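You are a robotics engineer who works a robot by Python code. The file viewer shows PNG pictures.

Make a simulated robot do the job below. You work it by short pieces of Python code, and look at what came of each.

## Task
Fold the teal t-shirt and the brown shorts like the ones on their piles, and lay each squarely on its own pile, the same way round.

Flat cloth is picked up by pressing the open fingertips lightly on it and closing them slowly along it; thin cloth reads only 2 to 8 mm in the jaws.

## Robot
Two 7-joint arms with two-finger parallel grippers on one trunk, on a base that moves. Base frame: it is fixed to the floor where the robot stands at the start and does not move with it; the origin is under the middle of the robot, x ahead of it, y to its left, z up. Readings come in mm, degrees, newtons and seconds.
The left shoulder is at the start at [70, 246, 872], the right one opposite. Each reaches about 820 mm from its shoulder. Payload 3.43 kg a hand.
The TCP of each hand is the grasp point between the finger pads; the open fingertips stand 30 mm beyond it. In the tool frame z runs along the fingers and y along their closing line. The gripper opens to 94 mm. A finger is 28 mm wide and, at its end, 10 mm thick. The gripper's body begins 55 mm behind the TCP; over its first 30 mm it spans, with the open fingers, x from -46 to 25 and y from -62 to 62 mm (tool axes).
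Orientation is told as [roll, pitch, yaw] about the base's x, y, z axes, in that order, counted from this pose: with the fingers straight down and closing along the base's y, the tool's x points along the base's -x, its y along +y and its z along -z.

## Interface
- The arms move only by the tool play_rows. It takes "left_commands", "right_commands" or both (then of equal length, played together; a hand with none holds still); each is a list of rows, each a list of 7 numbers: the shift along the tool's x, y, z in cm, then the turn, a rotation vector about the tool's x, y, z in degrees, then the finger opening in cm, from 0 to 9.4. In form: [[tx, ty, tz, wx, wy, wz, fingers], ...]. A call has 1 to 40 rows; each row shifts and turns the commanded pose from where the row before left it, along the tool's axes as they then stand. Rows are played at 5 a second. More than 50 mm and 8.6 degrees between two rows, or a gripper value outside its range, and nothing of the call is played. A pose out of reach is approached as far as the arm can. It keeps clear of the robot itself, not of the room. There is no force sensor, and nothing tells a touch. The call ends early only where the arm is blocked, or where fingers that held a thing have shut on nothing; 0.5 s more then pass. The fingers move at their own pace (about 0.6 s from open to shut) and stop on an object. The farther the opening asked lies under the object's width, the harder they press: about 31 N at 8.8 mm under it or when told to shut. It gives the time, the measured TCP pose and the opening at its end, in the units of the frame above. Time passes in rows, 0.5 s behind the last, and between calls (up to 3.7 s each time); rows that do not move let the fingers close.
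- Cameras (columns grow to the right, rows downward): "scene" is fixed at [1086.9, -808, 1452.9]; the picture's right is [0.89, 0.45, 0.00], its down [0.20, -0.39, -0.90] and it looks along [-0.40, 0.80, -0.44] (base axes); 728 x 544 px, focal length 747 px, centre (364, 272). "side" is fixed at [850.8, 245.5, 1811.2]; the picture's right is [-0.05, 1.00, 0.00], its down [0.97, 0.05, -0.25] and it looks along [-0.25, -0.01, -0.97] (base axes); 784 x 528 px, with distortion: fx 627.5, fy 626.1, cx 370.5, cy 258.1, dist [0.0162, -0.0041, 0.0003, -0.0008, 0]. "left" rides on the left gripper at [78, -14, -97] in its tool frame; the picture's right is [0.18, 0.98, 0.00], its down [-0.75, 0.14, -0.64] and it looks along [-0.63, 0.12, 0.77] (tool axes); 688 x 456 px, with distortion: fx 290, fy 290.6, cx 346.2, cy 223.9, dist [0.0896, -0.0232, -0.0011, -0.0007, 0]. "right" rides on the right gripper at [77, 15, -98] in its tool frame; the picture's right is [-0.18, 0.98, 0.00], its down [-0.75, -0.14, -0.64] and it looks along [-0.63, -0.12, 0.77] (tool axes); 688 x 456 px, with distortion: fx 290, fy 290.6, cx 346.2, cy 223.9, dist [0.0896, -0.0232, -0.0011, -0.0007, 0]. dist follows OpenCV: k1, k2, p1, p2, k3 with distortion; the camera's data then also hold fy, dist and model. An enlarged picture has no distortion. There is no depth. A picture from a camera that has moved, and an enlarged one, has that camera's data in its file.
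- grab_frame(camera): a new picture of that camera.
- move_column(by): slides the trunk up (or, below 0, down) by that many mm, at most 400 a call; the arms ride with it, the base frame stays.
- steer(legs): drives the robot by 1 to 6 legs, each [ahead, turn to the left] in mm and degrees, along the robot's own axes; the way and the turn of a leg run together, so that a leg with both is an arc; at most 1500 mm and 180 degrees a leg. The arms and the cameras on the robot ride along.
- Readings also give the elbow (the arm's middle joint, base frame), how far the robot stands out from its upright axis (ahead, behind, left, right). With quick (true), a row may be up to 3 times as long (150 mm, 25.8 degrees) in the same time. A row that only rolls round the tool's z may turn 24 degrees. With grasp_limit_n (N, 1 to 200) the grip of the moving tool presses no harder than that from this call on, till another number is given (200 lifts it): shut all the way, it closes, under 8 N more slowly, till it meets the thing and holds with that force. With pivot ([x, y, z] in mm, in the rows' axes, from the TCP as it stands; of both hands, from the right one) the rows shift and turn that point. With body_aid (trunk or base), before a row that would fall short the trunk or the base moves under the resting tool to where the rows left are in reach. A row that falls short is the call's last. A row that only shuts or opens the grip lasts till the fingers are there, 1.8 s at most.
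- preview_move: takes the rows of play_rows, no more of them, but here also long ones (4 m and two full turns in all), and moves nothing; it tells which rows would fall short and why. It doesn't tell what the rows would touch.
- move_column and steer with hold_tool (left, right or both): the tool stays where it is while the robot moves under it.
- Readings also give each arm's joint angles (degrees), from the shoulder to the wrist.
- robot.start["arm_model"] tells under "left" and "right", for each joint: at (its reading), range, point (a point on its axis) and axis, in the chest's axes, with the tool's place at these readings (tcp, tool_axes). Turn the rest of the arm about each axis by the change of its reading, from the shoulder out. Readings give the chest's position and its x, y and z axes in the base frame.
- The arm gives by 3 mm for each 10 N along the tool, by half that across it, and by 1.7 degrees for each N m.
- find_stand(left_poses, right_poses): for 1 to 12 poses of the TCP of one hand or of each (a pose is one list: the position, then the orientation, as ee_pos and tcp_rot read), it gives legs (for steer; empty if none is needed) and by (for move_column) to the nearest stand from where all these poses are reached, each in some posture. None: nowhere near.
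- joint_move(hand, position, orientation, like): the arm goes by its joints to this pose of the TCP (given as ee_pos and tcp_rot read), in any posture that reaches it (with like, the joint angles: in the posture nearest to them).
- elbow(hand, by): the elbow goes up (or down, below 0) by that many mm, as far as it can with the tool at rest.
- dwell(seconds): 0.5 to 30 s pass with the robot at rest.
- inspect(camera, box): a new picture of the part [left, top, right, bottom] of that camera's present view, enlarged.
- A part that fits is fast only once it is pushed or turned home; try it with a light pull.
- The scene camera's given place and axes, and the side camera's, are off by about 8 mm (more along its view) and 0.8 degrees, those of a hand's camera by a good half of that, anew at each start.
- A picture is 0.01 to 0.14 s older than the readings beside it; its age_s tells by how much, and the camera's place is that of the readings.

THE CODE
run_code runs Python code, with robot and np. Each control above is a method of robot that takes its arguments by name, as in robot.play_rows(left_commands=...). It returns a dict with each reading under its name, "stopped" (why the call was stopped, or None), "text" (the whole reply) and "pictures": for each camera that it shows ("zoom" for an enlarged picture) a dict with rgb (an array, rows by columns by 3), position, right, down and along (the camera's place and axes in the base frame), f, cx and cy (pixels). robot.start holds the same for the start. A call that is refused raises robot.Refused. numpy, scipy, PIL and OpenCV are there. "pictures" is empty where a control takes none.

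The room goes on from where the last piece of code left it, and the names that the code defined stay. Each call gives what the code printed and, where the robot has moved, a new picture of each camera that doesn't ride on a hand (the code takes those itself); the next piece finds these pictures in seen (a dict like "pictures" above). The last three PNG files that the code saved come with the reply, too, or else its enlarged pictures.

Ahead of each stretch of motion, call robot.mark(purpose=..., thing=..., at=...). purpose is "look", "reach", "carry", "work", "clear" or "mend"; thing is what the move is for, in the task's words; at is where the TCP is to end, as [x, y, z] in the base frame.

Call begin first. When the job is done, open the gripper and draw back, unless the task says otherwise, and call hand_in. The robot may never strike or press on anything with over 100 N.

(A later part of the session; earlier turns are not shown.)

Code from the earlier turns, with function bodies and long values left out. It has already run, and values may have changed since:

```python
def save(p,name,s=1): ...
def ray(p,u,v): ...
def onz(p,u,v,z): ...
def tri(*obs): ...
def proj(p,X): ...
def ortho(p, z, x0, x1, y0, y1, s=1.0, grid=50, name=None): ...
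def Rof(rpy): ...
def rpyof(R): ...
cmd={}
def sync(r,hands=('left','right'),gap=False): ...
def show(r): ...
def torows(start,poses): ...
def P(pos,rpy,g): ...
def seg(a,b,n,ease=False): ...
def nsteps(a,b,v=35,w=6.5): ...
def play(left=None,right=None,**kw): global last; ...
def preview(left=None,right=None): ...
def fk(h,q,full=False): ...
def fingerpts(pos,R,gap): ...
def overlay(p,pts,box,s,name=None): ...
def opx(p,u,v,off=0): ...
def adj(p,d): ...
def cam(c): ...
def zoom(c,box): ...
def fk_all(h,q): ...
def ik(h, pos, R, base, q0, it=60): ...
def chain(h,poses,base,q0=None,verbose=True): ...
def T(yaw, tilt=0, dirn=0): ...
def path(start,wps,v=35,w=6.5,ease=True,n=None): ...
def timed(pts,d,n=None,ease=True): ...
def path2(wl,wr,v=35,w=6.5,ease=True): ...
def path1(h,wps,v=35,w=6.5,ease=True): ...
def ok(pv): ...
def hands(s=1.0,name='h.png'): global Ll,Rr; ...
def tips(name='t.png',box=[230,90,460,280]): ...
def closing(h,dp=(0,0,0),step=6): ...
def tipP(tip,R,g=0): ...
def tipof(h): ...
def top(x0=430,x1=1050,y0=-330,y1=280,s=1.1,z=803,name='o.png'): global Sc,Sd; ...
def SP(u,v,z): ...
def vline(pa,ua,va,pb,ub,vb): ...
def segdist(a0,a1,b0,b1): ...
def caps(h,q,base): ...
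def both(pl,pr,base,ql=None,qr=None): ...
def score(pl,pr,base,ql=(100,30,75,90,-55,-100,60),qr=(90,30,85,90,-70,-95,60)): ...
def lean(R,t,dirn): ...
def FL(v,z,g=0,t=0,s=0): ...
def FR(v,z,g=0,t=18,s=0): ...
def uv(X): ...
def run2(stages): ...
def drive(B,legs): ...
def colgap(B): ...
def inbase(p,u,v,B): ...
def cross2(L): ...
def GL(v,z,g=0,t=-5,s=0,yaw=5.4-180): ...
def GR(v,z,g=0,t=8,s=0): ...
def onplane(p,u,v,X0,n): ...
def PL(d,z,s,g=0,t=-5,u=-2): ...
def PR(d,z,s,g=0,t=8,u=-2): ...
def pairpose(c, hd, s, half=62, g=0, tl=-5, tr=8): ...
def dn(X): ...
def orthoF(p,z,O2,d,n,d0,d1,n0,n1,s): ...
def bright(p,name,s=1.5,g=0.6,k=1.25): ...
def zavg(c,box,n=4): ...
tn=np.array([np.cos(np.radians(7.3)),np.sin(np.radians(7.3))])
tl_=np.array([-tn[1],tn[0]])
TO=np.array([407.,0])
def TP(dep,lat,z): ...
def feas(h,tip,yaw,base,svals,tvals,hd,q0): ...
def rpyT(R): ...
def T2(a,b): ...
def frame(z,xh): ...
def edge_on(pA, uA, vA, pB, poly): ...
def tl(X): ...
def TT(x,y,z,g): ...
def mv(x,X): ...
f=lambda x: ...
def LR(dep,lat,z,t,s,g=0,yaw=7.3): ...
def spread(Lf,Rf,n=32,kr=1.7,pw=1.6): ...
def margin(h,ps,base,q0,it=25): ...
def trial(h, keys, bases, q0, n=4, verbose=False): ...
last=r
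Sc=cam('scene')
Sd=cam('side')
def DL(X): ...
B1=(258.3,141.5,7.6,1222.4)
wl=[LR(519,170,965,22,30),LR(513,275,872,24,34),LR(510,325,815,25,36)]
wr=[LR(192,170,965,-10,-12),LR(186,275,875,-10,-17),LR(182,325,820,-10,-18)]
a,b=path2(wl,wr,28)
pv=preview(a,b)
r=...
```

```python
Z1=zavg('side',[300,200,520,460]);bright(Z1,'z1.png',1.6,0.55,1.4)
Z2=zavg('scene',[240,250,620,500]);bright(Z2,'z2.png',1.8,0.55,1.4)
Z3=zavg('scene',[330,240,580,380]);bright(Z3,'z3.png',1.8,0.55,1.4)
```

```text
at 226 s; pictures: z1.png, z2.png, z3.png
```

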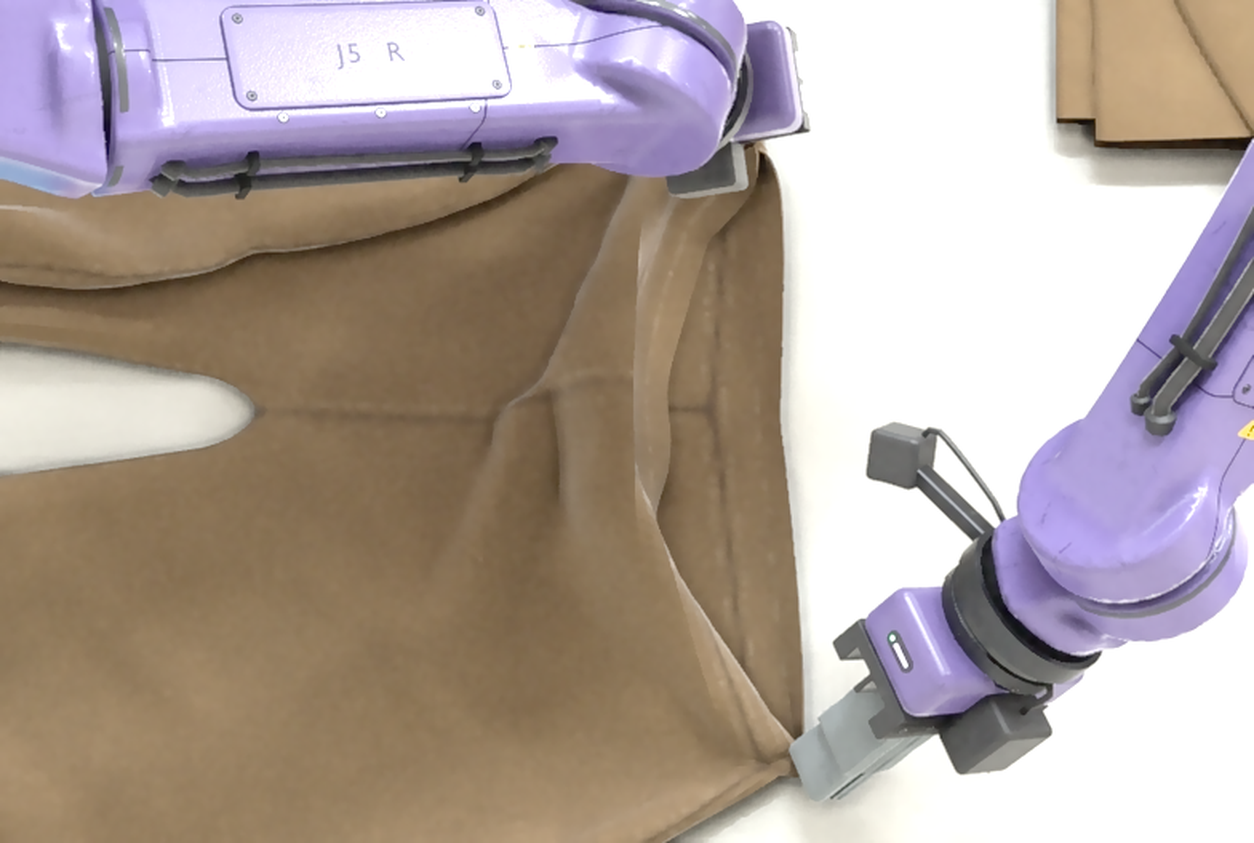

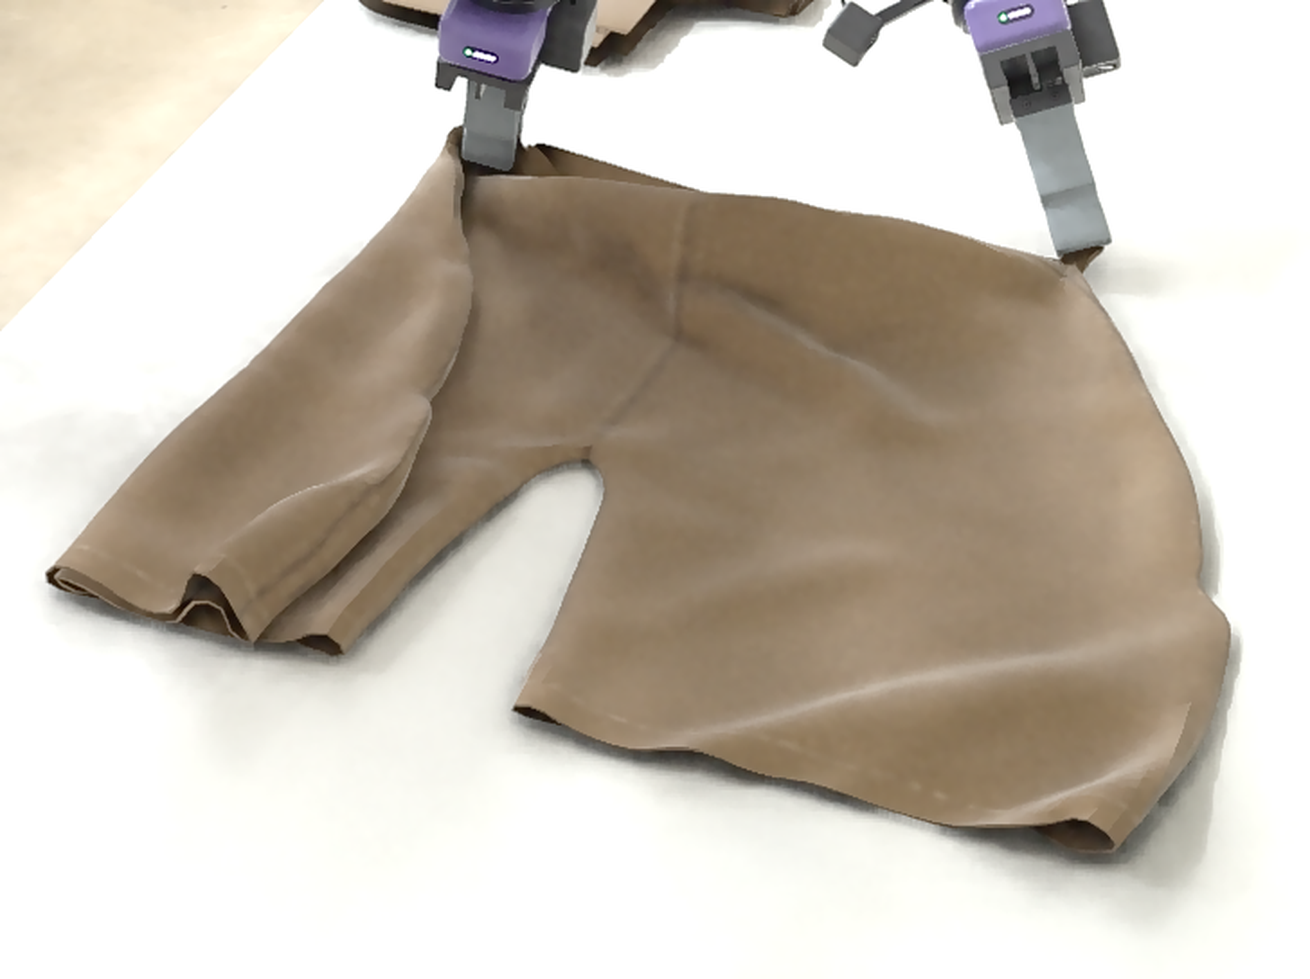

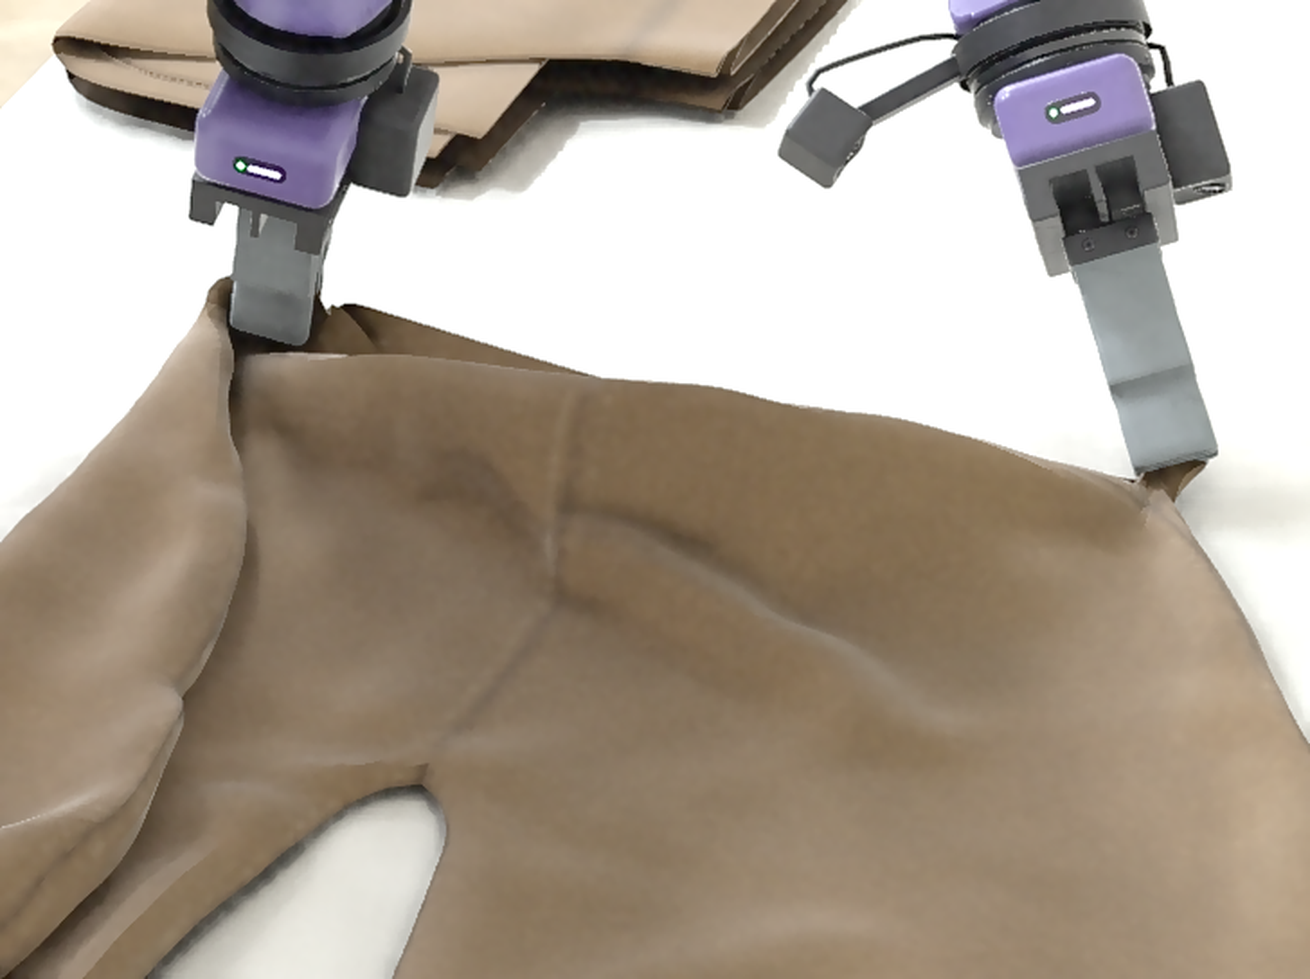

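```python
B1=(257.8,141.3,7.6,1223)
s1=path1('right',[LR(170,326,813,-7,-18,0)],20)
keep=cmd['right'];cmd['right']=s1[-1]
s2=[LR(168,327,811,-6,-19,16),LR(162,327,810,-5,-20,16)];cmd['right']=s2[-1]
s3=path1('right',[LR(105,328,810,-3,-24,16)],18,ease=False);cmd['right']=s3[-1]
s4=path1('right',[LR(95,300,860,-8,-22,16),LR(150,100,905,-10,-10,30,-40),LR(205,-75,885,0,0,46,-82.7)],42)
cmd['right']=keep
q,_=chain('right',(s1+s2+s3+s4)[::3]+s4[-1:],B1)
pv=preview(None,s1+s2+s3+s4);print(len(s1+s2+s3),len(s4))
```

```text
right [539.  336.3 841.3] err 0.0 [ 80.  -2.  65.  93.  68.  56. -98.] elbow [ 633.  -17. 1160.]
right [515.7 333.  837.9] err 0.1 [ 80.  -2.  63.  98.  59.  52. -87.] elbow [ 634.  -21. 1159.]
right [472.6 326.8 837.4] err 0.1 [ 79.  -2.  61. 106.  46.  51. -73.] elbow [ 632.  -19. 1153.]
right [469.4 287.8 893.7] err 0.1 [ 86.   5.  66. 116.  58.  55. -77.] elbow [ 646.  -55. 1192.]
right [487.5 231.2 916.6] err 0.1 [ 90.  16.  67. 126.  60.  61. -68.] elbow [ 650. -108. 1211.]
right [524.1 162.6 931.1] err 0.2 [ 94.  30.  65. 131.  66.  66. -64.] elbow [ 637. -181. 1230.]
right [557.8  93.5 933.9] err 0.2 [ 98.  44.  61. 135.  67.  71. -61.] elbow [ 607. -245. 1241.]
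right [585.2  30.8 930.4] err 0.1 [103.  57.  55. 138.  61.  75. -53.] elbow [ 568. -296. 1246.]
right [608.  -21.3 922.1] err 0.1 [105.  66.  50. 138.  55.  79. -47.] elbow [ 533. -327. 1242.]
right [619.9 -48.3 915. ] err 0.0 [106.  70.  48. 137.  51.  80. -45.] elbow [ 516. -339. 1238.]
every row is in reach
7 20
at 226 s; pictures: scene, side
```

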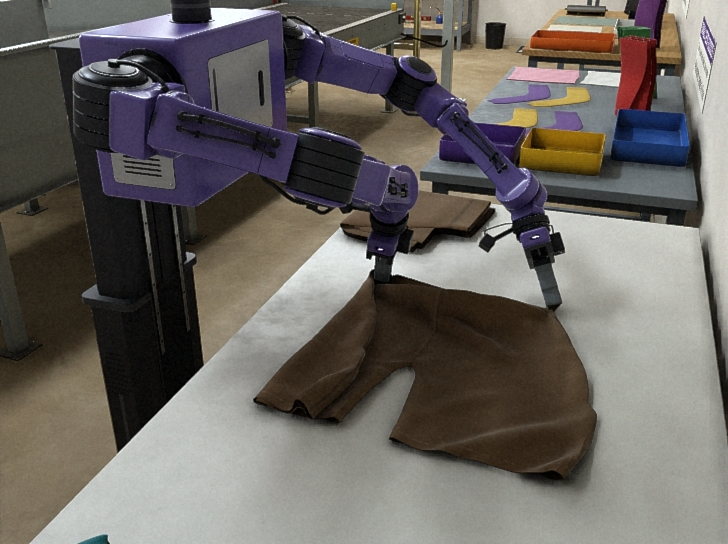

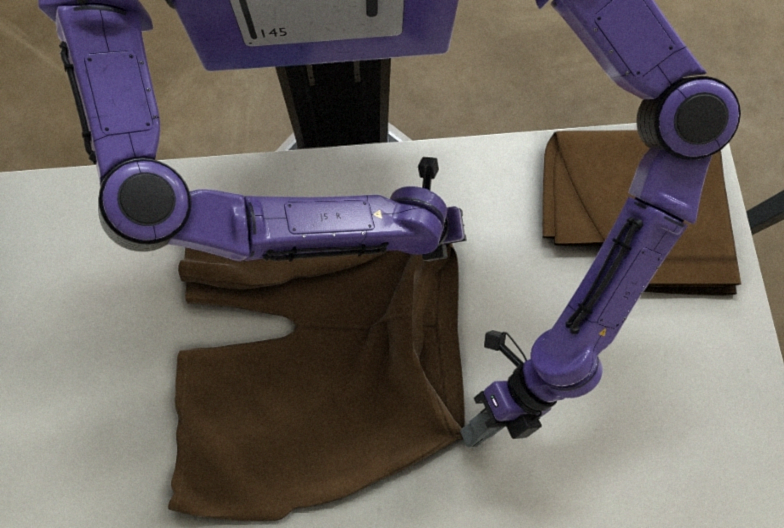

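```python
robot.mark(purpose='work',thing='brown shorts',at=s3[-1][0].tolist())
r=play(None,s1+s2+s3+s4[:4])
hands();bright(zavg('scene',[300,230,600,420]),'z3.png',1.7,0.55,1.4)
```

```text
t 228.7 stopped None base [257.8, 146.5, 7.6] chest [257.6, 142.0, 1223.1]
  left [855.9, 401.9, 838.0] [-39.0, -20.0, 22.4] gap 2.2 q [69.2, 42.9, 79.6, 72.9, -59.2, -27.9, 23.5] el [487.0, 597.0, 1136.0]
  right [471.8, 271.1, 902.1] [19.0, 9.7, 2.6] gap 19.1 q [86.0, 8.4, 67.0, 119.7, 56.9, 59.1, -74.1] el [647.0, -72.0, 1191.0]
  err {'right': array([-0.9,  0.3,  0.2])}
at 229 s; pictures: scene, side, h.png, z3.png
```

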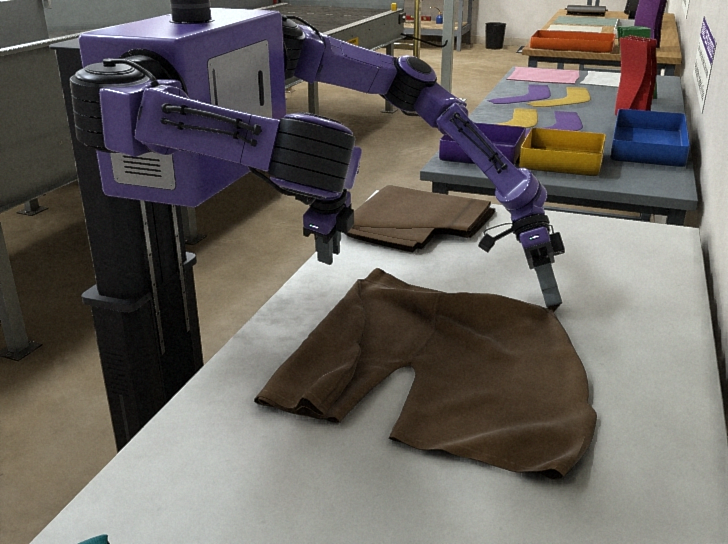

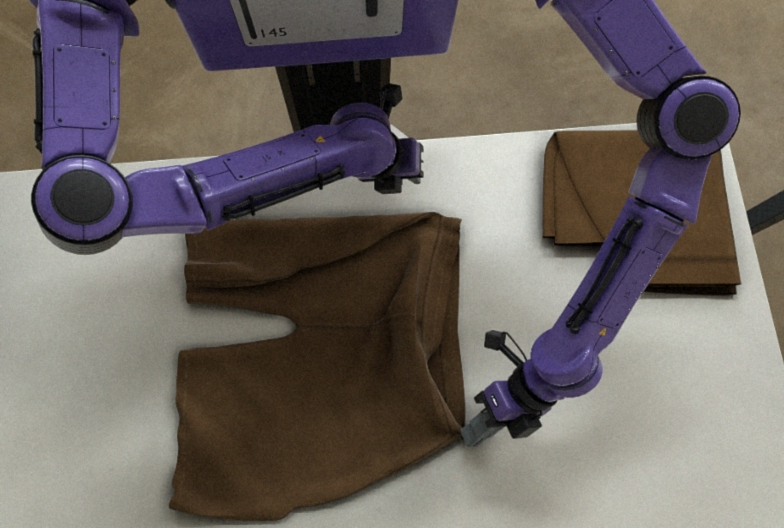

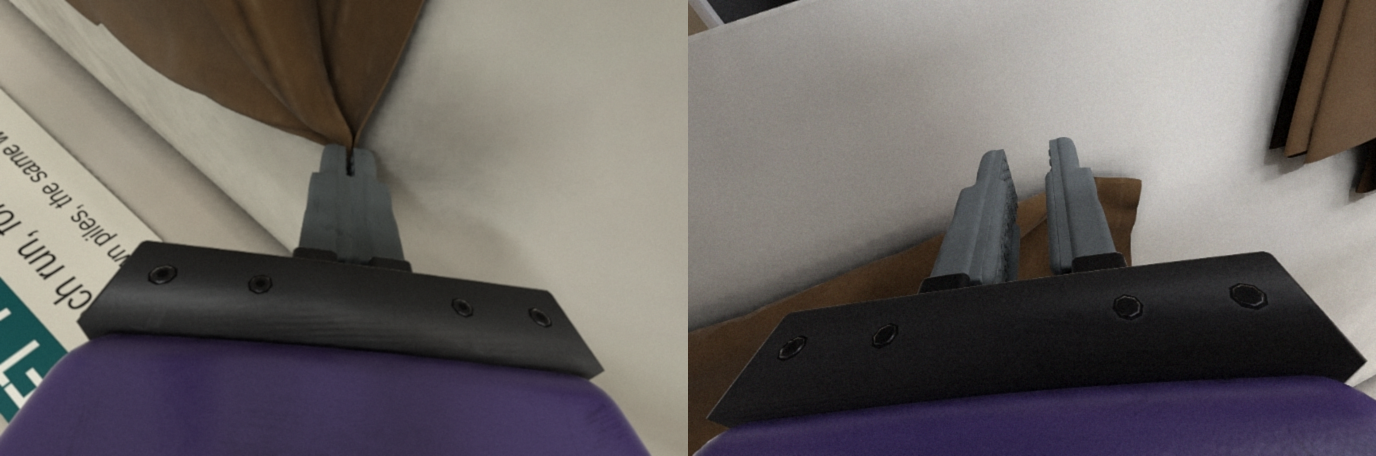

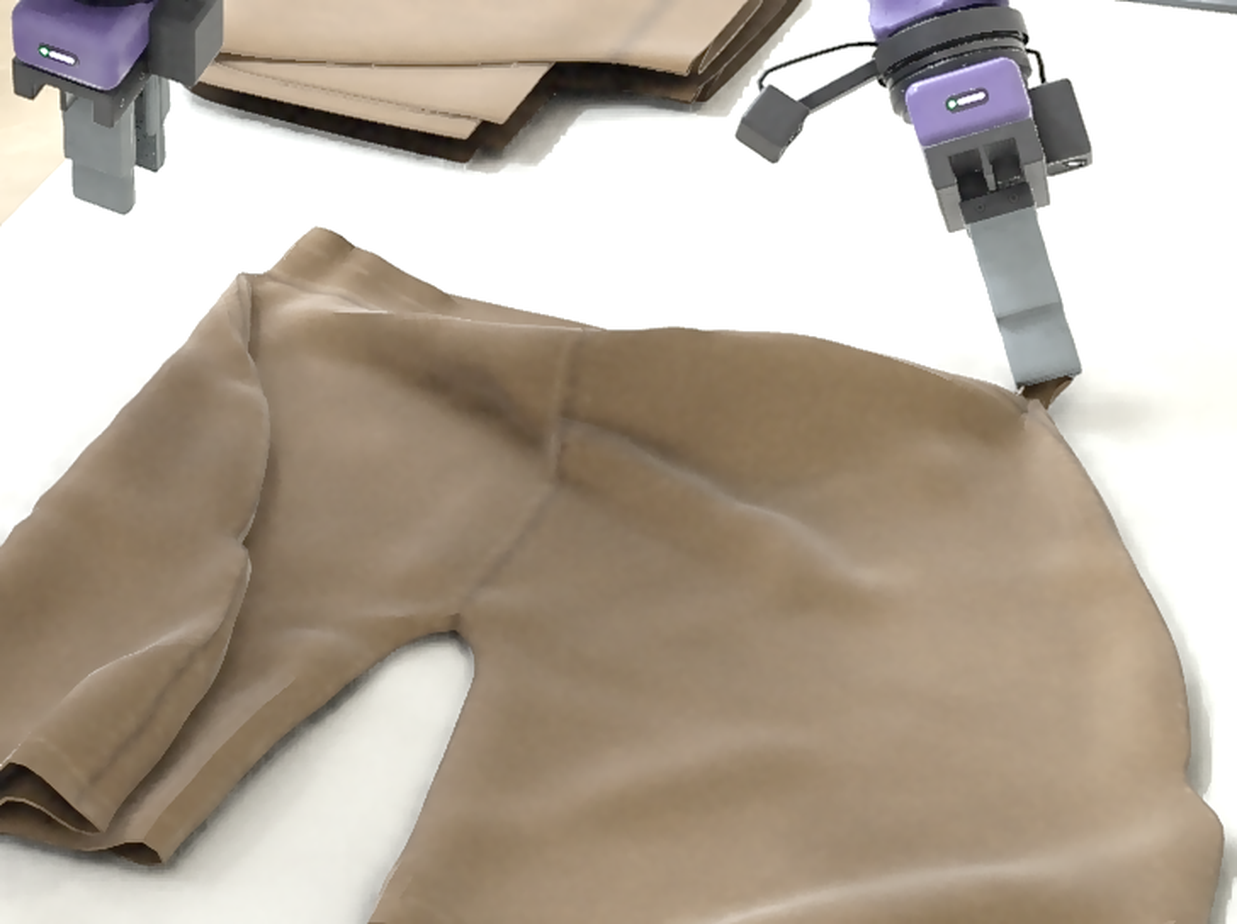

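```python
Z1=zavg('side',[330,195,510,455]);bright(Z1,'z1.png',1.6,0.55,1.4)
Z2=zavg('side',[160,200,320,330]);bright(Z2,'z2.png',1.4,0.55,1.4)
Z3=zavg('scene',[240,340,380,440]);bright(Z3,'z3.png',1.4,0.55,1.4)
```

```text
at 229 s; pictures: z1.png, z2.png, z3.png
```

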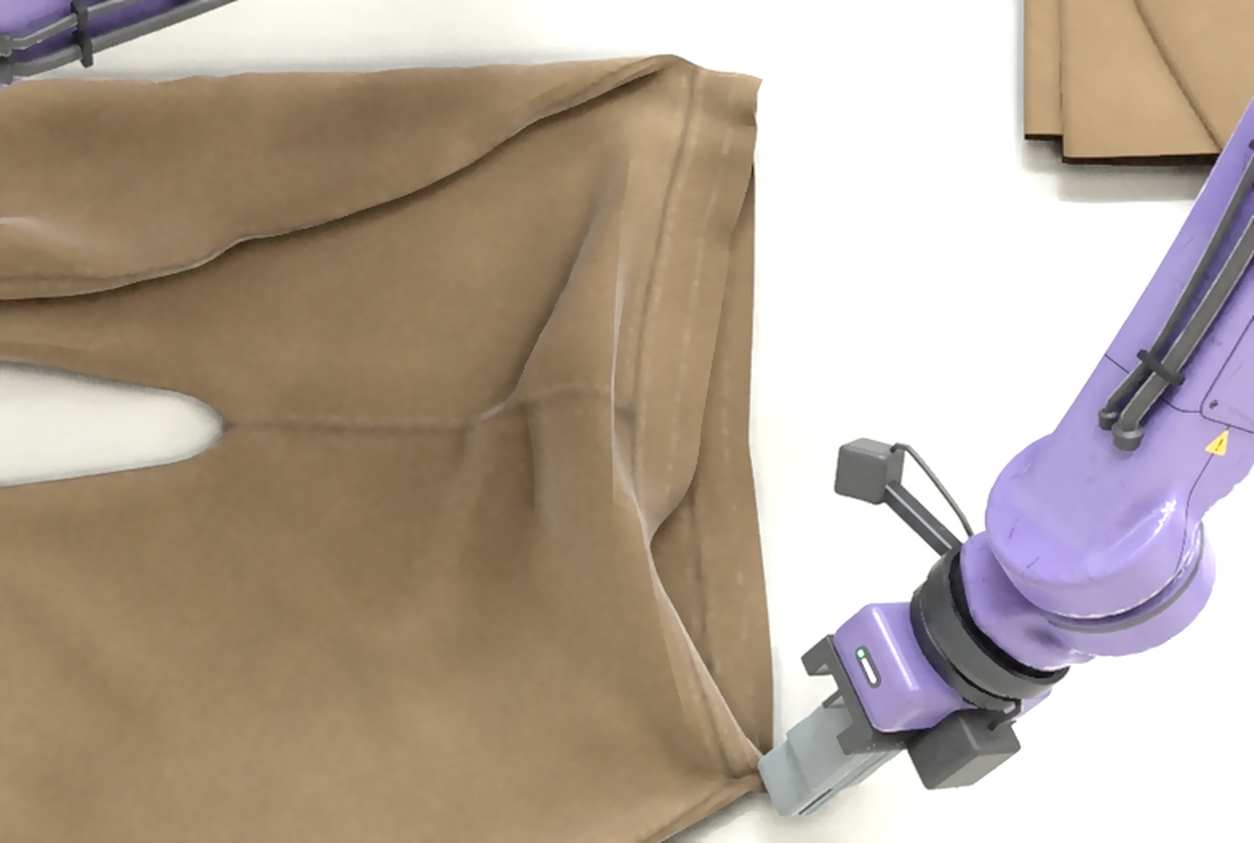

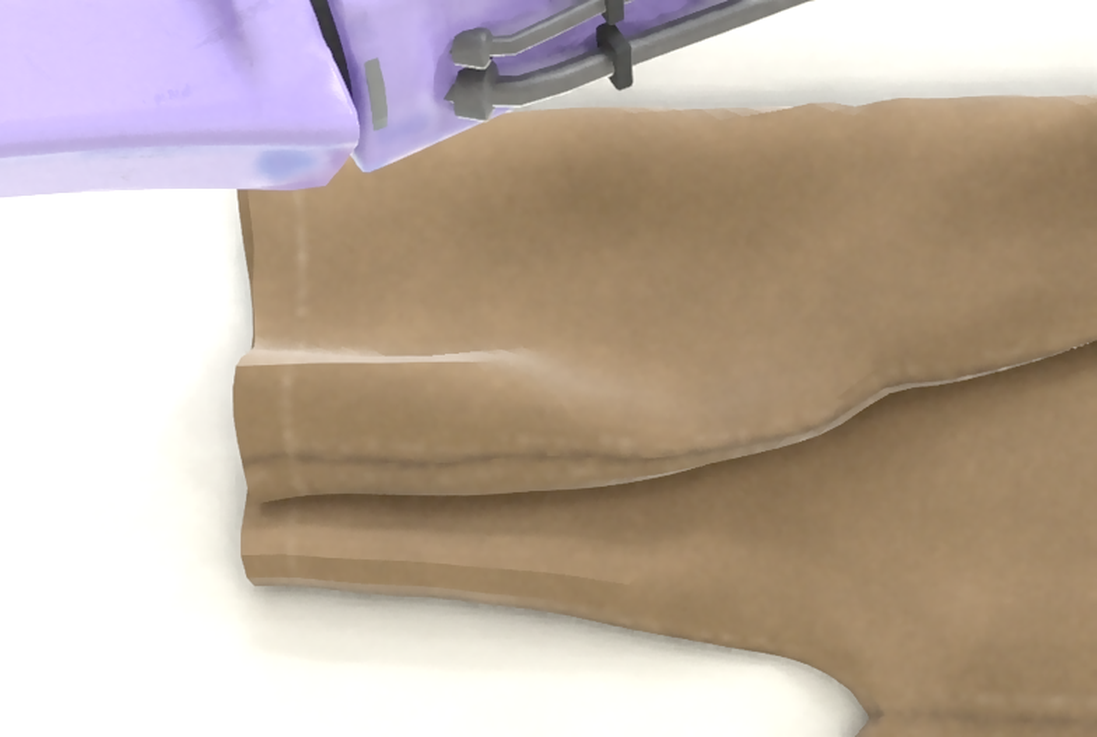

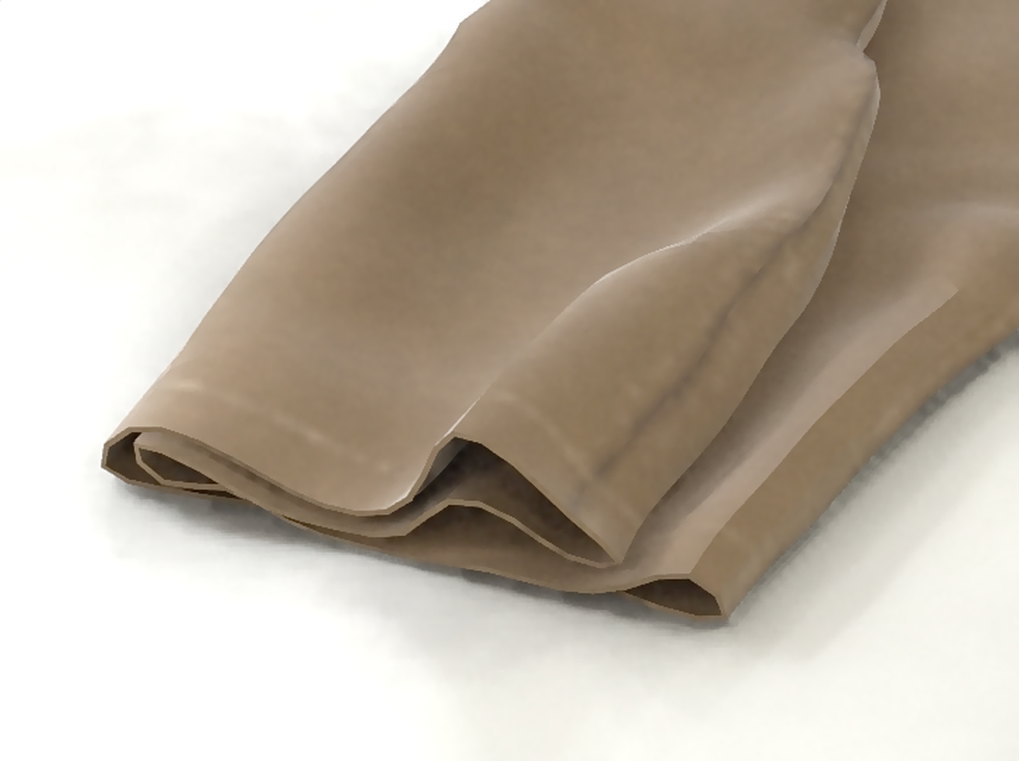

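```python
def z_(p,u,v,s,z): return onz(p,u/s,v/s,z)
for nm,u,v,z in (('W2',760,80,812),('W1',762,778,808),('crotch',228,426,803),('backmid',750,440,802),('seam top',612,388,850)): 
    X=z_(Z1,u,v,1.6,z);print(nm,X.round(),DL(X))
for nm,a_,b_ in (('ridge',(238,363),(457,435)),('edge',(250,503),(622,562)),('inseam',(250,583),(724,614)),('stitch/seam',(290,458),(583,488))):
    X,e=tri((Z2,a_[0]/1.4,a_[1]/1.4),(Z3,b_[0]/1.4,b_[1]/1.4));print(nm,X.round(),DL(X),e)
for nm,u,v,z in (('edge40',370,493,806),('edge100',560,490,806),('ridge40',370,360,830),('fold',560,108,808)):
    X=z_(Z2,u,v,1.4,z);print(nm,X.round(),DL(X))
```

```text
W2 [517. 373. 812.] [156. 356.]
W1 [864. 378. 808.] [502. 317.]
crotch [707. 111. 803.] [312.  72.]
backmid [702. 371. 802.] [340. 331.]
seam top [688. 299. 850.] [316. 261.]
ridge [618. -74. 829.] [ 200. -100.] [1.0, 1.0]
edge [655. -72. 809.] [ 236. -103.] [0.4, 0.4]
inseam [677. -71. 803.] [ 259. -105.] [0.2, 0.2]
stitch/seam [641. -61. 814.] [224. -90.] [0.7, 0.7]
edge40 [649. -39. 806.] [235. -69.]
edge100 [646.  16. 806.] [239. -14.]
ridge40 [615. -36. 830.] [202. -63.]
fold [530.   5. 808.] [123. -10.]
at 229 s; pictures: none, as the robot has not moved
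```

```python
def XY(x,y,z,t,s,g=0,yaw=-90): return tipP([x,y,z],lean(T(yaw,t,0),s,-90),g)
qR=np.array(last['right_joint angles']);qL=np.array(last['left_joint angles'])
q1,_=chain('right',seg(cmd['right'],XY(630,-36,807,0,0),6),B1,qR)
for B in (B1,(257.8,141.3,7.6,1258),(200,134,7.6,1223)):
  for (x,y,z) in ((545,-40,905),(452,-42,812),(395,-42,807)):
    res=[]
    for s in range(-45,46,15):
        for t in range(-30,31,15):
            E,M,C,Z,q=trial('right',[XY(630,-36,807,0,0),XY(545,-40,905,t/2,s/2),XY(x,y,z,t,s)],[B,B,B],q1,4)
            if E<3 and C>10: res.append((round(M),s,t,round(C),round(Z)))
    res.sort(reverse=True);print(B,x,len(res),res[:9])
```

```text
right [498.9 219.6 891.1] err 0.1 [ 87.  19.  64. 126.  51.  61. -61.] elbow [ 648. -122. 1193.]
right [525.1 168.5 880.3] err 0.1 [ 87.  28.  61. 130.  46.  64. -51.] elbow [ 638. -172. 1194.]
right [551.3 117.4 869.5] err 0.1 [ 87.  38.  58. 132.  44.  66. -44.] elbow [ 621. -218. 1196.]
right [577.6  66.3 858.6] err 0.1 [ 88.  47.  56. 132.  43.  68. -39.] elbow [ 598. -259. 1198.]
right [603.8  15.1 847.8] err 0.1 [ 88.  55.  54. 130.  43.  70. -34.] elbow [ 573. -290. 1200.]
right [630. -36. 837.] err 0.1 [ 89.  61.  54. 126.  45.  71. -30.] elbow [ 551. -312. 1201.]
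(257.8, 141.3, 7.6, 1223) 545 11 [(10, 45, -30, 116, 1212), (7, 30, -30, 113, 1212), (5, 45, -15, 102, 1212), (5, 15, -30, 112, 1211), (4, -45, -30, 120, 1208), (3, 0, -30, 112, 1210), (3, -15, -30, 113, 1210), (3, -30, -30, 116, 1209), (2, 30, -15, 99, 1212)]
(257.8, 141.3, 7.6, 1223) 452 11 [(10, 45, -30, 113, 1145), (7, 30, -30, 108, 1162), (5, 45, -15, 83, 1146), (5, 15, -30, 103, 1176), (4, -45, -30, 119, 1194), (3, 0, -30, 102, 1186), (3, -15, -30, 106, 1192), (3, -30, -30, 112, 1195), (2, 30, -15, 67, 1162)]
(257.8, 141.3, 7.6, 1223) 395 9 [(10, 45, -30, 93, 1119), (7, 30, -30, 74, 1139), (5, 45, -15, 47, 1115), (4, 15, -30, 59, 1158), (4, -45, -30, 106, 1195), (2, -30, -30, 94, 1195), (1, 30, -15, 23, 1134), (1, 0, -30, 53, 1175), (1, -15, -30, 70, 1188)]
(257.8, 141.3, 7.6, 1258) 545 17 [(14, 45, -30, 129, 1232), (11, 30, -30, 125, 1232), (9, 45, -15, 115, 1232), (8, 15, -30, 123, 1232), (8, -45, -30, 133, 1230), (7, 0, -30, 123, 1231), (6, -15, -30, 125, 1231), (6, -30, -30, 128, 1231), (5, 45, 0, 87, 1232)]
(257.8, 141.3, 7.6, 1258) 452 17 [(14, 45, -30, 129, 1159), (11, 30, -30, 125, 1176), (9, 45, -15, 96, 1159), (8, 15, -30, 119, 1192), (8, -45, -30, 133, 1214), (7, 0, -30, 115, 1204), (6, -15, -30, 123, 1213), (6, -30, -30, 128, 1217), (5, 45, 0, 55, 1153)]
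(257.8, 141.3, 7.6, 1258) 395 13 [(14, 45, -30, 111, 1135), (11, 30, -30, 93, 1155), (9, 45, -15, 68, 1130), (8, 15, -30, 80, 1174), (8, -45, -30, 126, 1215), (6, 0, -30, 73, 1192), (6, -30, -30, 114, 1216), (5, 45, 0, 31, 1121), (5, 30, -15, 47, 1149)]
(200, 134, 7.6, 1223) 545 24 [(21, 45, -30, 173, 1216), (19, 30, -30, 170, 1215), (16, 45, -15, 159, 1216), (16, 15, -30, 169, 1214), (15, 0, -30, 168, 1214), (15, -45, -30, 174, 1206), (14, -15, -30, 169, 1213), (14, -30, -30, 171, 1212), (13, 30, -15, 156, 1215)]
(200, 134, 7.6, 1223) 452 22 [(21, 45, -30, 165, 1164), (19, 30, -30, 158, 1177), (16, 45, -15, 139, 1170), (16, 15, -30, 153, 1186), (15, 0, -30, 151, 1190), (15, -45, -30, 168, 1186), (14, -15, -30, 154, 1191), (14, -30, -30, 160, 1190), (13, 30, -15, 121, 1183)]
(200, 134, 7.6, 1223) 395 18 [(21, 45, -30, 139, 1144), (18, 30, -30, 125, 1160), (16, 45, -15, 94, 1145), (14, 15, -30, 112, 1173), (14, -45, -30, 145, 1188), (12, -30, -30, 132, 1190), (11, 30, -15, 71, 1162), (11, 0, -30, 105, 1182), (10, 45, 0, 50, 1141)]
at 229 s; pictures: none, as the robot has not moved
```

```python
keep=dict(cmd)
s4=path1('right',[XY(560,110,885,-8,-8,34,-50),XY(628,-36,858,0,0,47,-90)],42)
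cmd['right']=s4[-1]
fl=path1('right',[XY(630,-36,807,0,0,47),XY(635,-38,860,-8,3),XY(550,-42,915,-28,12),XY(480,-43,870,-30,10),XY(452,-43,818,-28,5),XY(392,-43,812,-30,5)],35)
cmd.update(keep)
_=chain('right',(s4+fl)[::3]+fl[-1:],B1)
pv=preview(None,s4+fl)
if ok(pv):
    robot.mark(purpose='reach',thing='brown shorts',at=XY(630,-36,807,0,0)[0].tolist())
    r=play(None,s4)
    Rr=cam('right');bright(Rr,'r.png',1.8,0.6,1.3);Z3=zavg('scene',[240,330,400,445]);bright(Z3,'z3.png',1.4,0.55,1.4)
```

```text
right [479.5 259.6 904.4] err 0.0 [ 87.  11.  67. 121.  57.  60. -72.] elbow [ 649.  -84. 1194.]
right [504.9 216.8 910.7] err 0.0 [ 88.  20.  67. 126.  58.  64. -65.] elbow [ 648. -128. 1204.]
right [535.1 162.3 914. ] err 0.1 [ 91.  31.  65. 130.  60.  68. -58.] elbow [ 637. -182. 1213.]
right [566.2 101.7 914.4] err 0.1 [ 93.  42.  63. 132.  62.  72. -53.] elbow [ 613. -236. 1222.]
right [594.4  42.2 907.8] err 0.1 [ 96.  53.  59. 134.  56.  75. -44.] elbow [ 581. -283. 1227.]
right [616.9  -9.1 895.6] err 0.1 [ 97.  61.  55. 133.  51.  77. -38.] elbow [ 551. -313. 1225.]
right [628.4 -36.  856.1] err 0.1 [ 92.  62.  53. 129.  47.  73. -31.] elbow [ 546. -317. 1211.]
right [638.8 -36.4 884.3] err 0.1 [ 97.  60.  54. 125.  59.  81. -41.] elbow [ 557. -307. 1226.]
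right [586.4 -36.5 936.9] err 0.3 [103.  57.  55. 127.  71.  99. -46.] elbow [ 566. -298. 1246.]
right [502.1 -38.2 903.1] err 0.2 [ 95.  59.  51. 135.  69.  93. -37.] elbow [ 560. -305. 1220.]
right [453.6 -40.7 841.5] err 0.2 [ 84.  60.  46. 136.  59.  79. -30.] elbow [ 550. -310. 1187.]
right [407.  -40.7 837.9] err 0.0 [ 80.  60.  44. 140.  53.  76. -23.] elbow [ 547. -311. 1175.]
every row is in reach
t 232.9 stopped None base [257.8, 146.5, 7.6] chest [257.7, 141.6, 1222.2]
  left [855.9, 401.7, 838.0] [-39.0, -20.0, 22.4] gap 2.2 q [69.4, 43.0, 79.5, 73.1, -59.3, -27.9, 23.7] el [487.0, 597.0, 1136.0]
  right [627.6, -35.7, 887.9] [0.1, -0.1, -89.9] gap 46.1 q [96.8, 64.7, 53.8, 132.0, 48.9, 78.1, -34.4] el [536.0, -324.0, 1222.0]
  err {'right': array([-0.4,  0.3, -0.1])}
at 233 s; pictures: scene, side, r.png, z3.png
```

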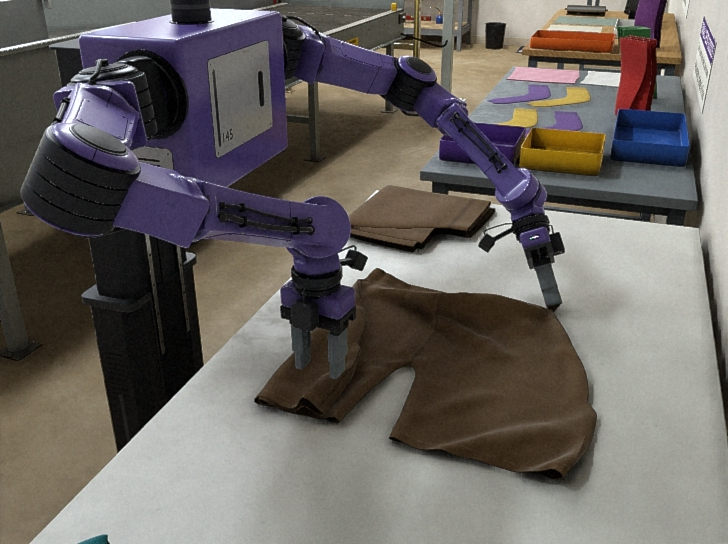

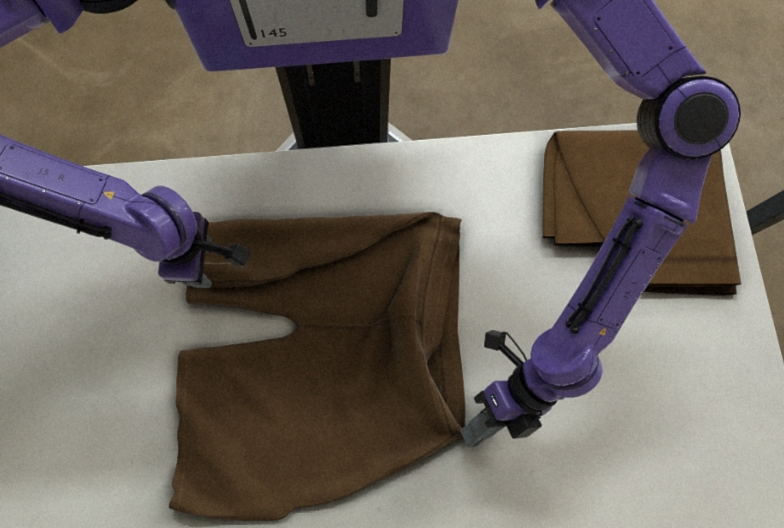

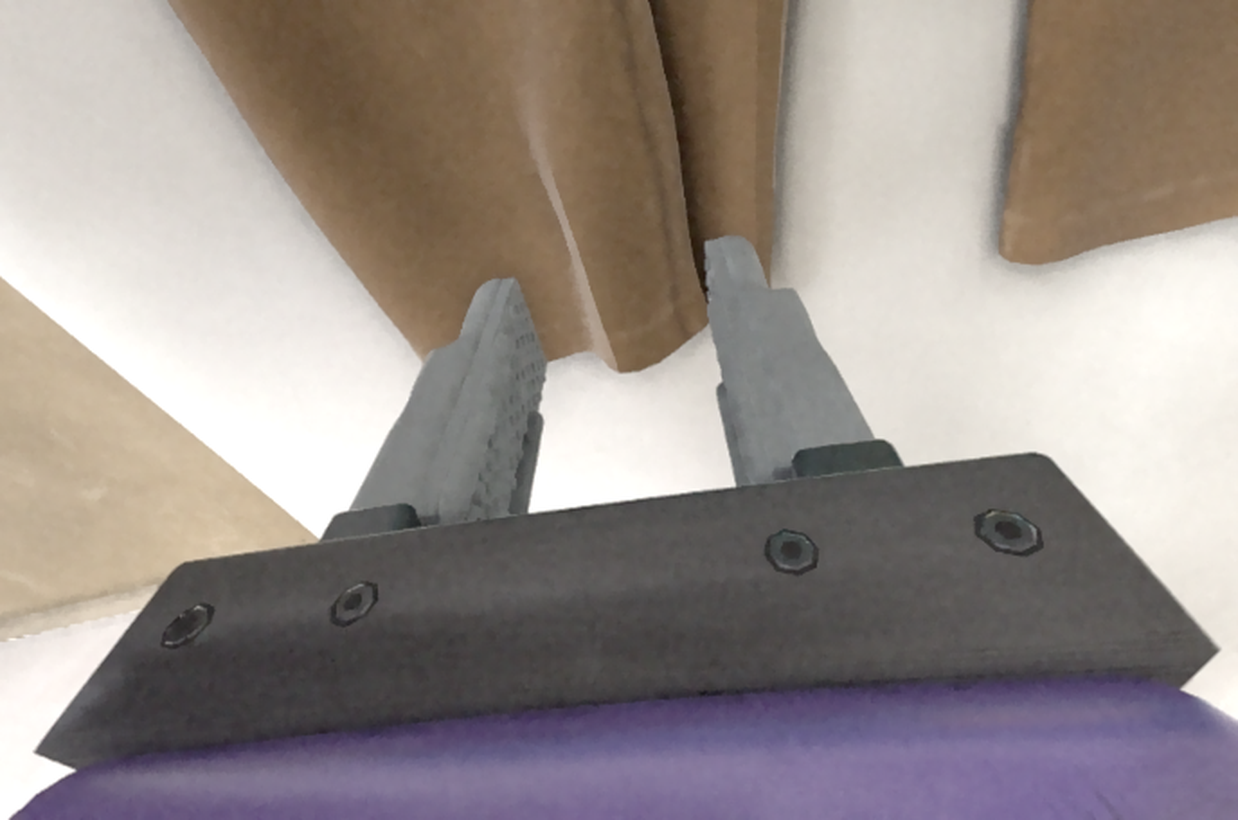

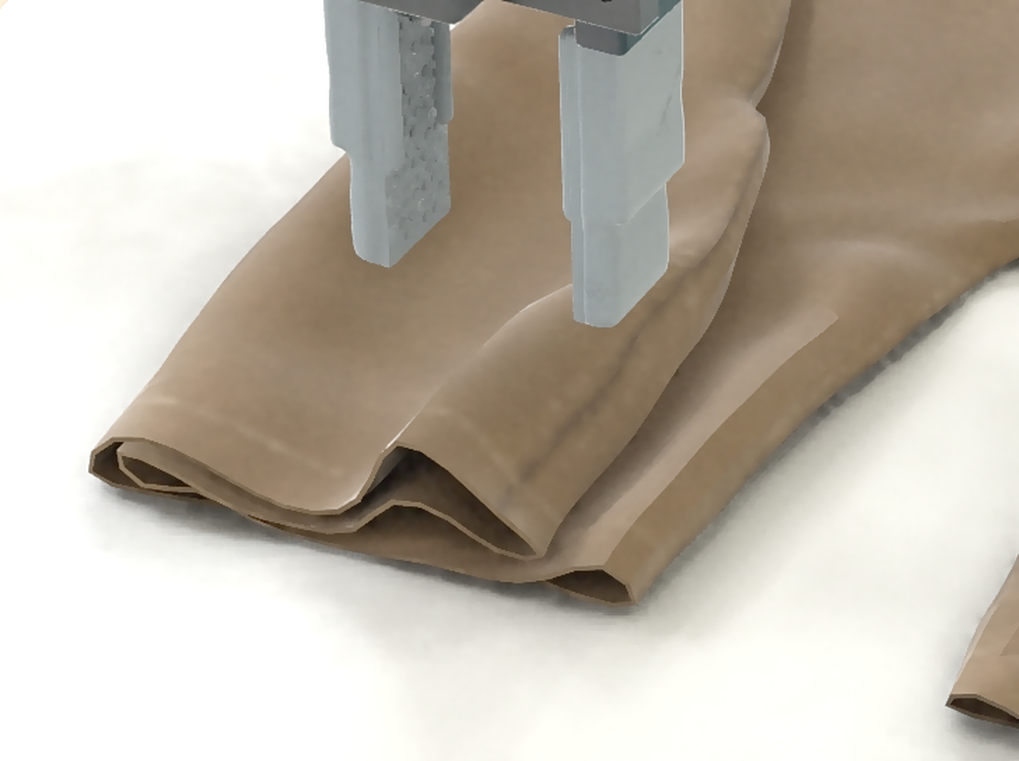

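```python
for nm,u,v,z in (('edge',706,300,807),('edge',690,230,807),('edge',675,140,807),('ridge',620,372,829),('foot',588,352,810),('ridge2',590,290,829),('inseam',772,250,803)):
    print(nm,z_(Rr,u,v,1.8,z).round(1))
print(tri((Rr,621/1.8,372/1.8),(Z3,400/1.4,445/1.4)),tri((Rr,588/1.8,352/1.8),(Z3,358/1.4,503/1.4)))
```

```text
edge [653.2 -63.4 807. ]
edge [649.9 -35.6 807. ]
edge [648.1  -7.3 807. ]
ridge [618.1 -74.2 829. ]
foot [604.6 -76.  810. ]
ridge2 [614.7 -39.9 829. ]
inseam [678.2 -50.3 803. ]
(array([619. , -74.2, 828.6]), [0.6, 0.6]) (array([606.4, -75.1, 809.9]), [1.8, 1.8])
at 233 s; pictures: none, as the robot has not moved
```

```python
keep=dict(cmd)
d=path1('right',[XY(629.5,-36,807,0,0,47)],18);cmd['right']=d[-1]
c=closing('right',(9,0,0),6);cmd['right']=c[-1]
u=path1('right',[XY(634,-38,862,-8,3)],22)
cmd.update(keep)
r=play(None,d+c+u)
Rr=cam('right');bright(Rr,'r.png',1.5,0.6,1.3);Z3=zavg('scene',[240,330,400,445]);bright(Z3,'z3.png',1.4,0.55,1.4)
```

```text
t 236.3 stopped None base [257.8, 146.5, 7.6] chest [257.6, 141.6, 1222.3]
  left [855.9, 401.6, 838.0] [-39.0, -20.0, 22.4] gap 2.2 q [69.3, 43.0, 79.5, 73.1, -59.2, -27.9, 23.7] el [487.0, 597.0, 1136.0]
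  right [637.1, -36.4, 891.6] [-7.8, -3.0, -90.0] gap 4.0 q [97.0, 59.8, 55.9, 125.0, 59.2, 83.4, -42.1] el [555.0, -308.0, 1226.0]
  err {'right': array([-1.1,  0. , -0.1])}
at 236 s; pictures: scene, side, r.png, z3.png
```

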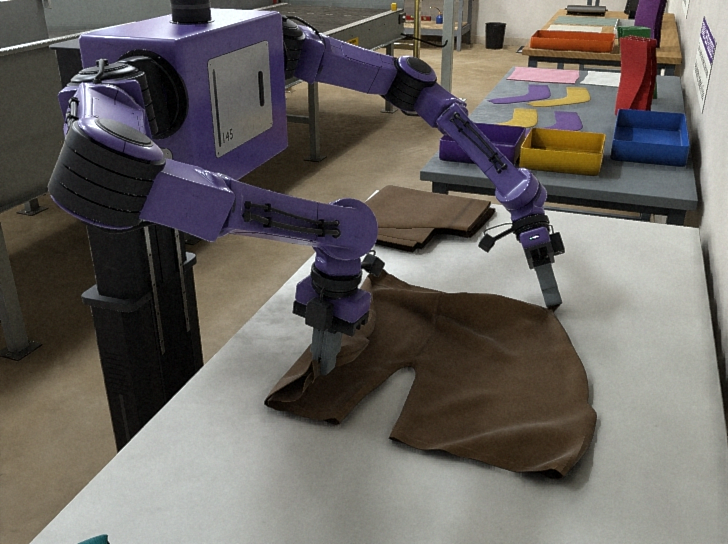

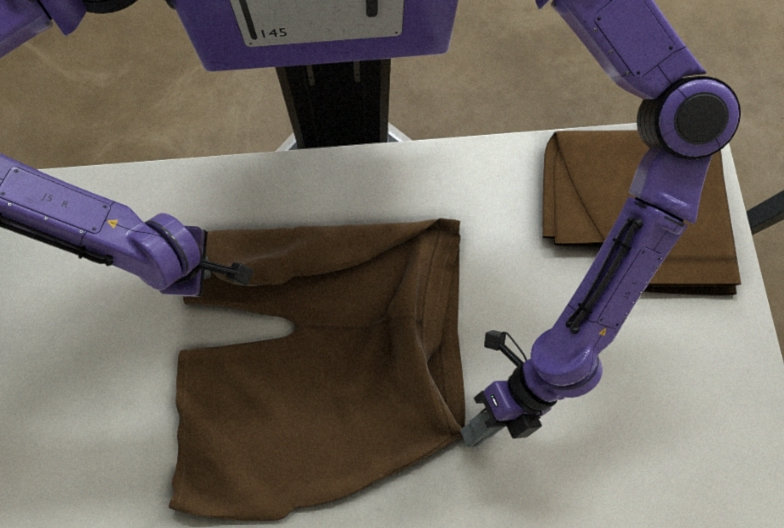

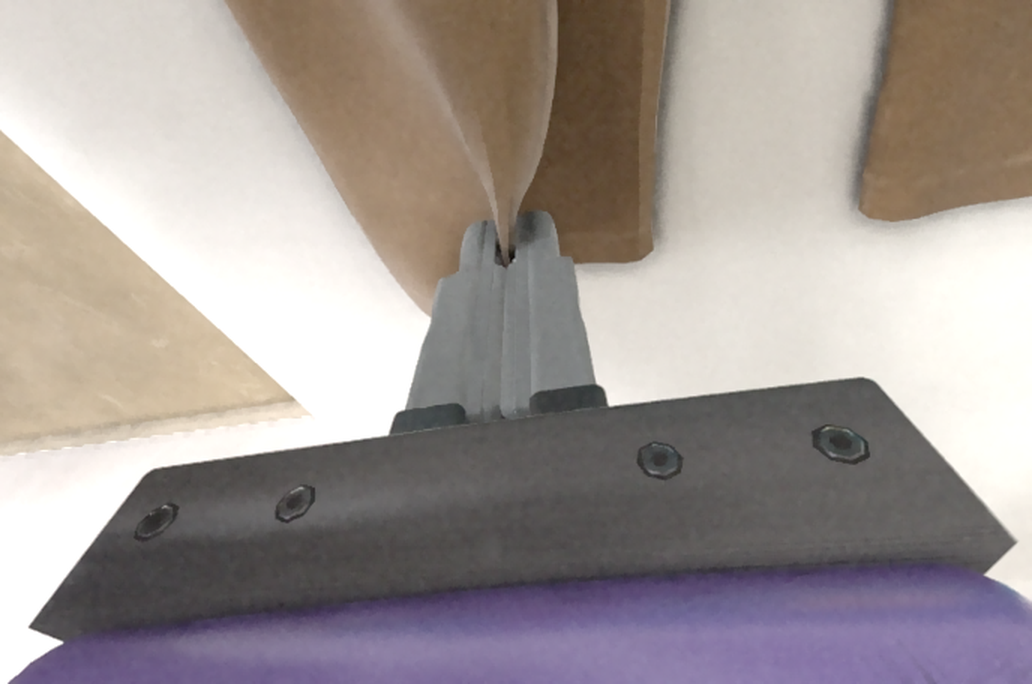

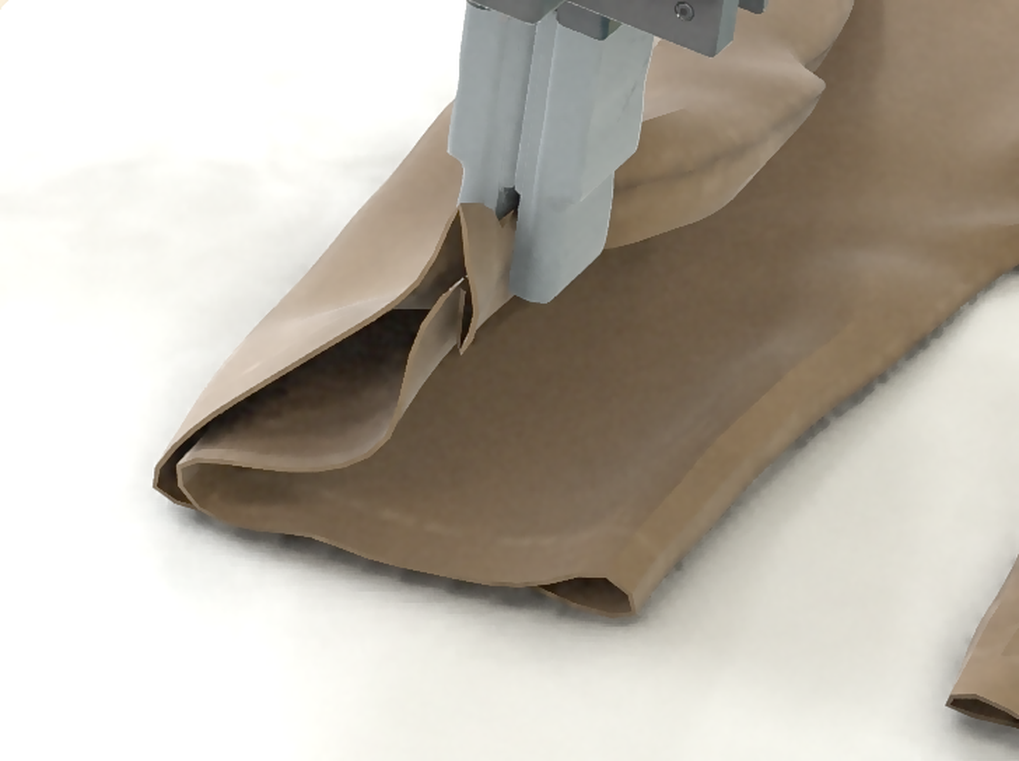

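```python
fl=path1('right',[XY(585,-41,920,-22,10),XY(520,-44,910,-28,12),XY(470,-45,865,-28,9),XY(452,-45,822,-26,4)],28)
pv=preview(None,fl)
if ok(pv):
    robot.mark(purpose='work',thing='brown shorts',at=fl[-1][0].tolist())
    r=play(None,fl)
    Rr=cam('right');bright(Rr,'r.png',1.5,0.6,1.3);Z3=zavg('scene',[170,250,440,450]);bright(Z3,'z3.png',1.6,0.55,1.4)
```

```text
every row is in reach
t 239.2 stopped None base [257.8, 146.5, 7.6] chest [257.8, 141.6, 1222.0]
  left [855.9, 401.5, 837.9] [-39.0, -20.0, 22.4] gap 2.2 q [69.4, 43.0, 79.5, 73.1, -59.2, -28.0, 23.7] el [487.0, 597.0, 1135.0]
  right [464.9, -42.7, 848.6] [-26.0, -4.0, -90.2] gap 4.0 q [86.1, 62.4, 47.0, 137.4, 57.2, 79.6, -30.9] el [540.0, -319.0, 1192.0]
  err {'right': array([-0.3,  0.4, -0.3])}
at 239 s; pictures: scene, side, r.png, z3.png
```

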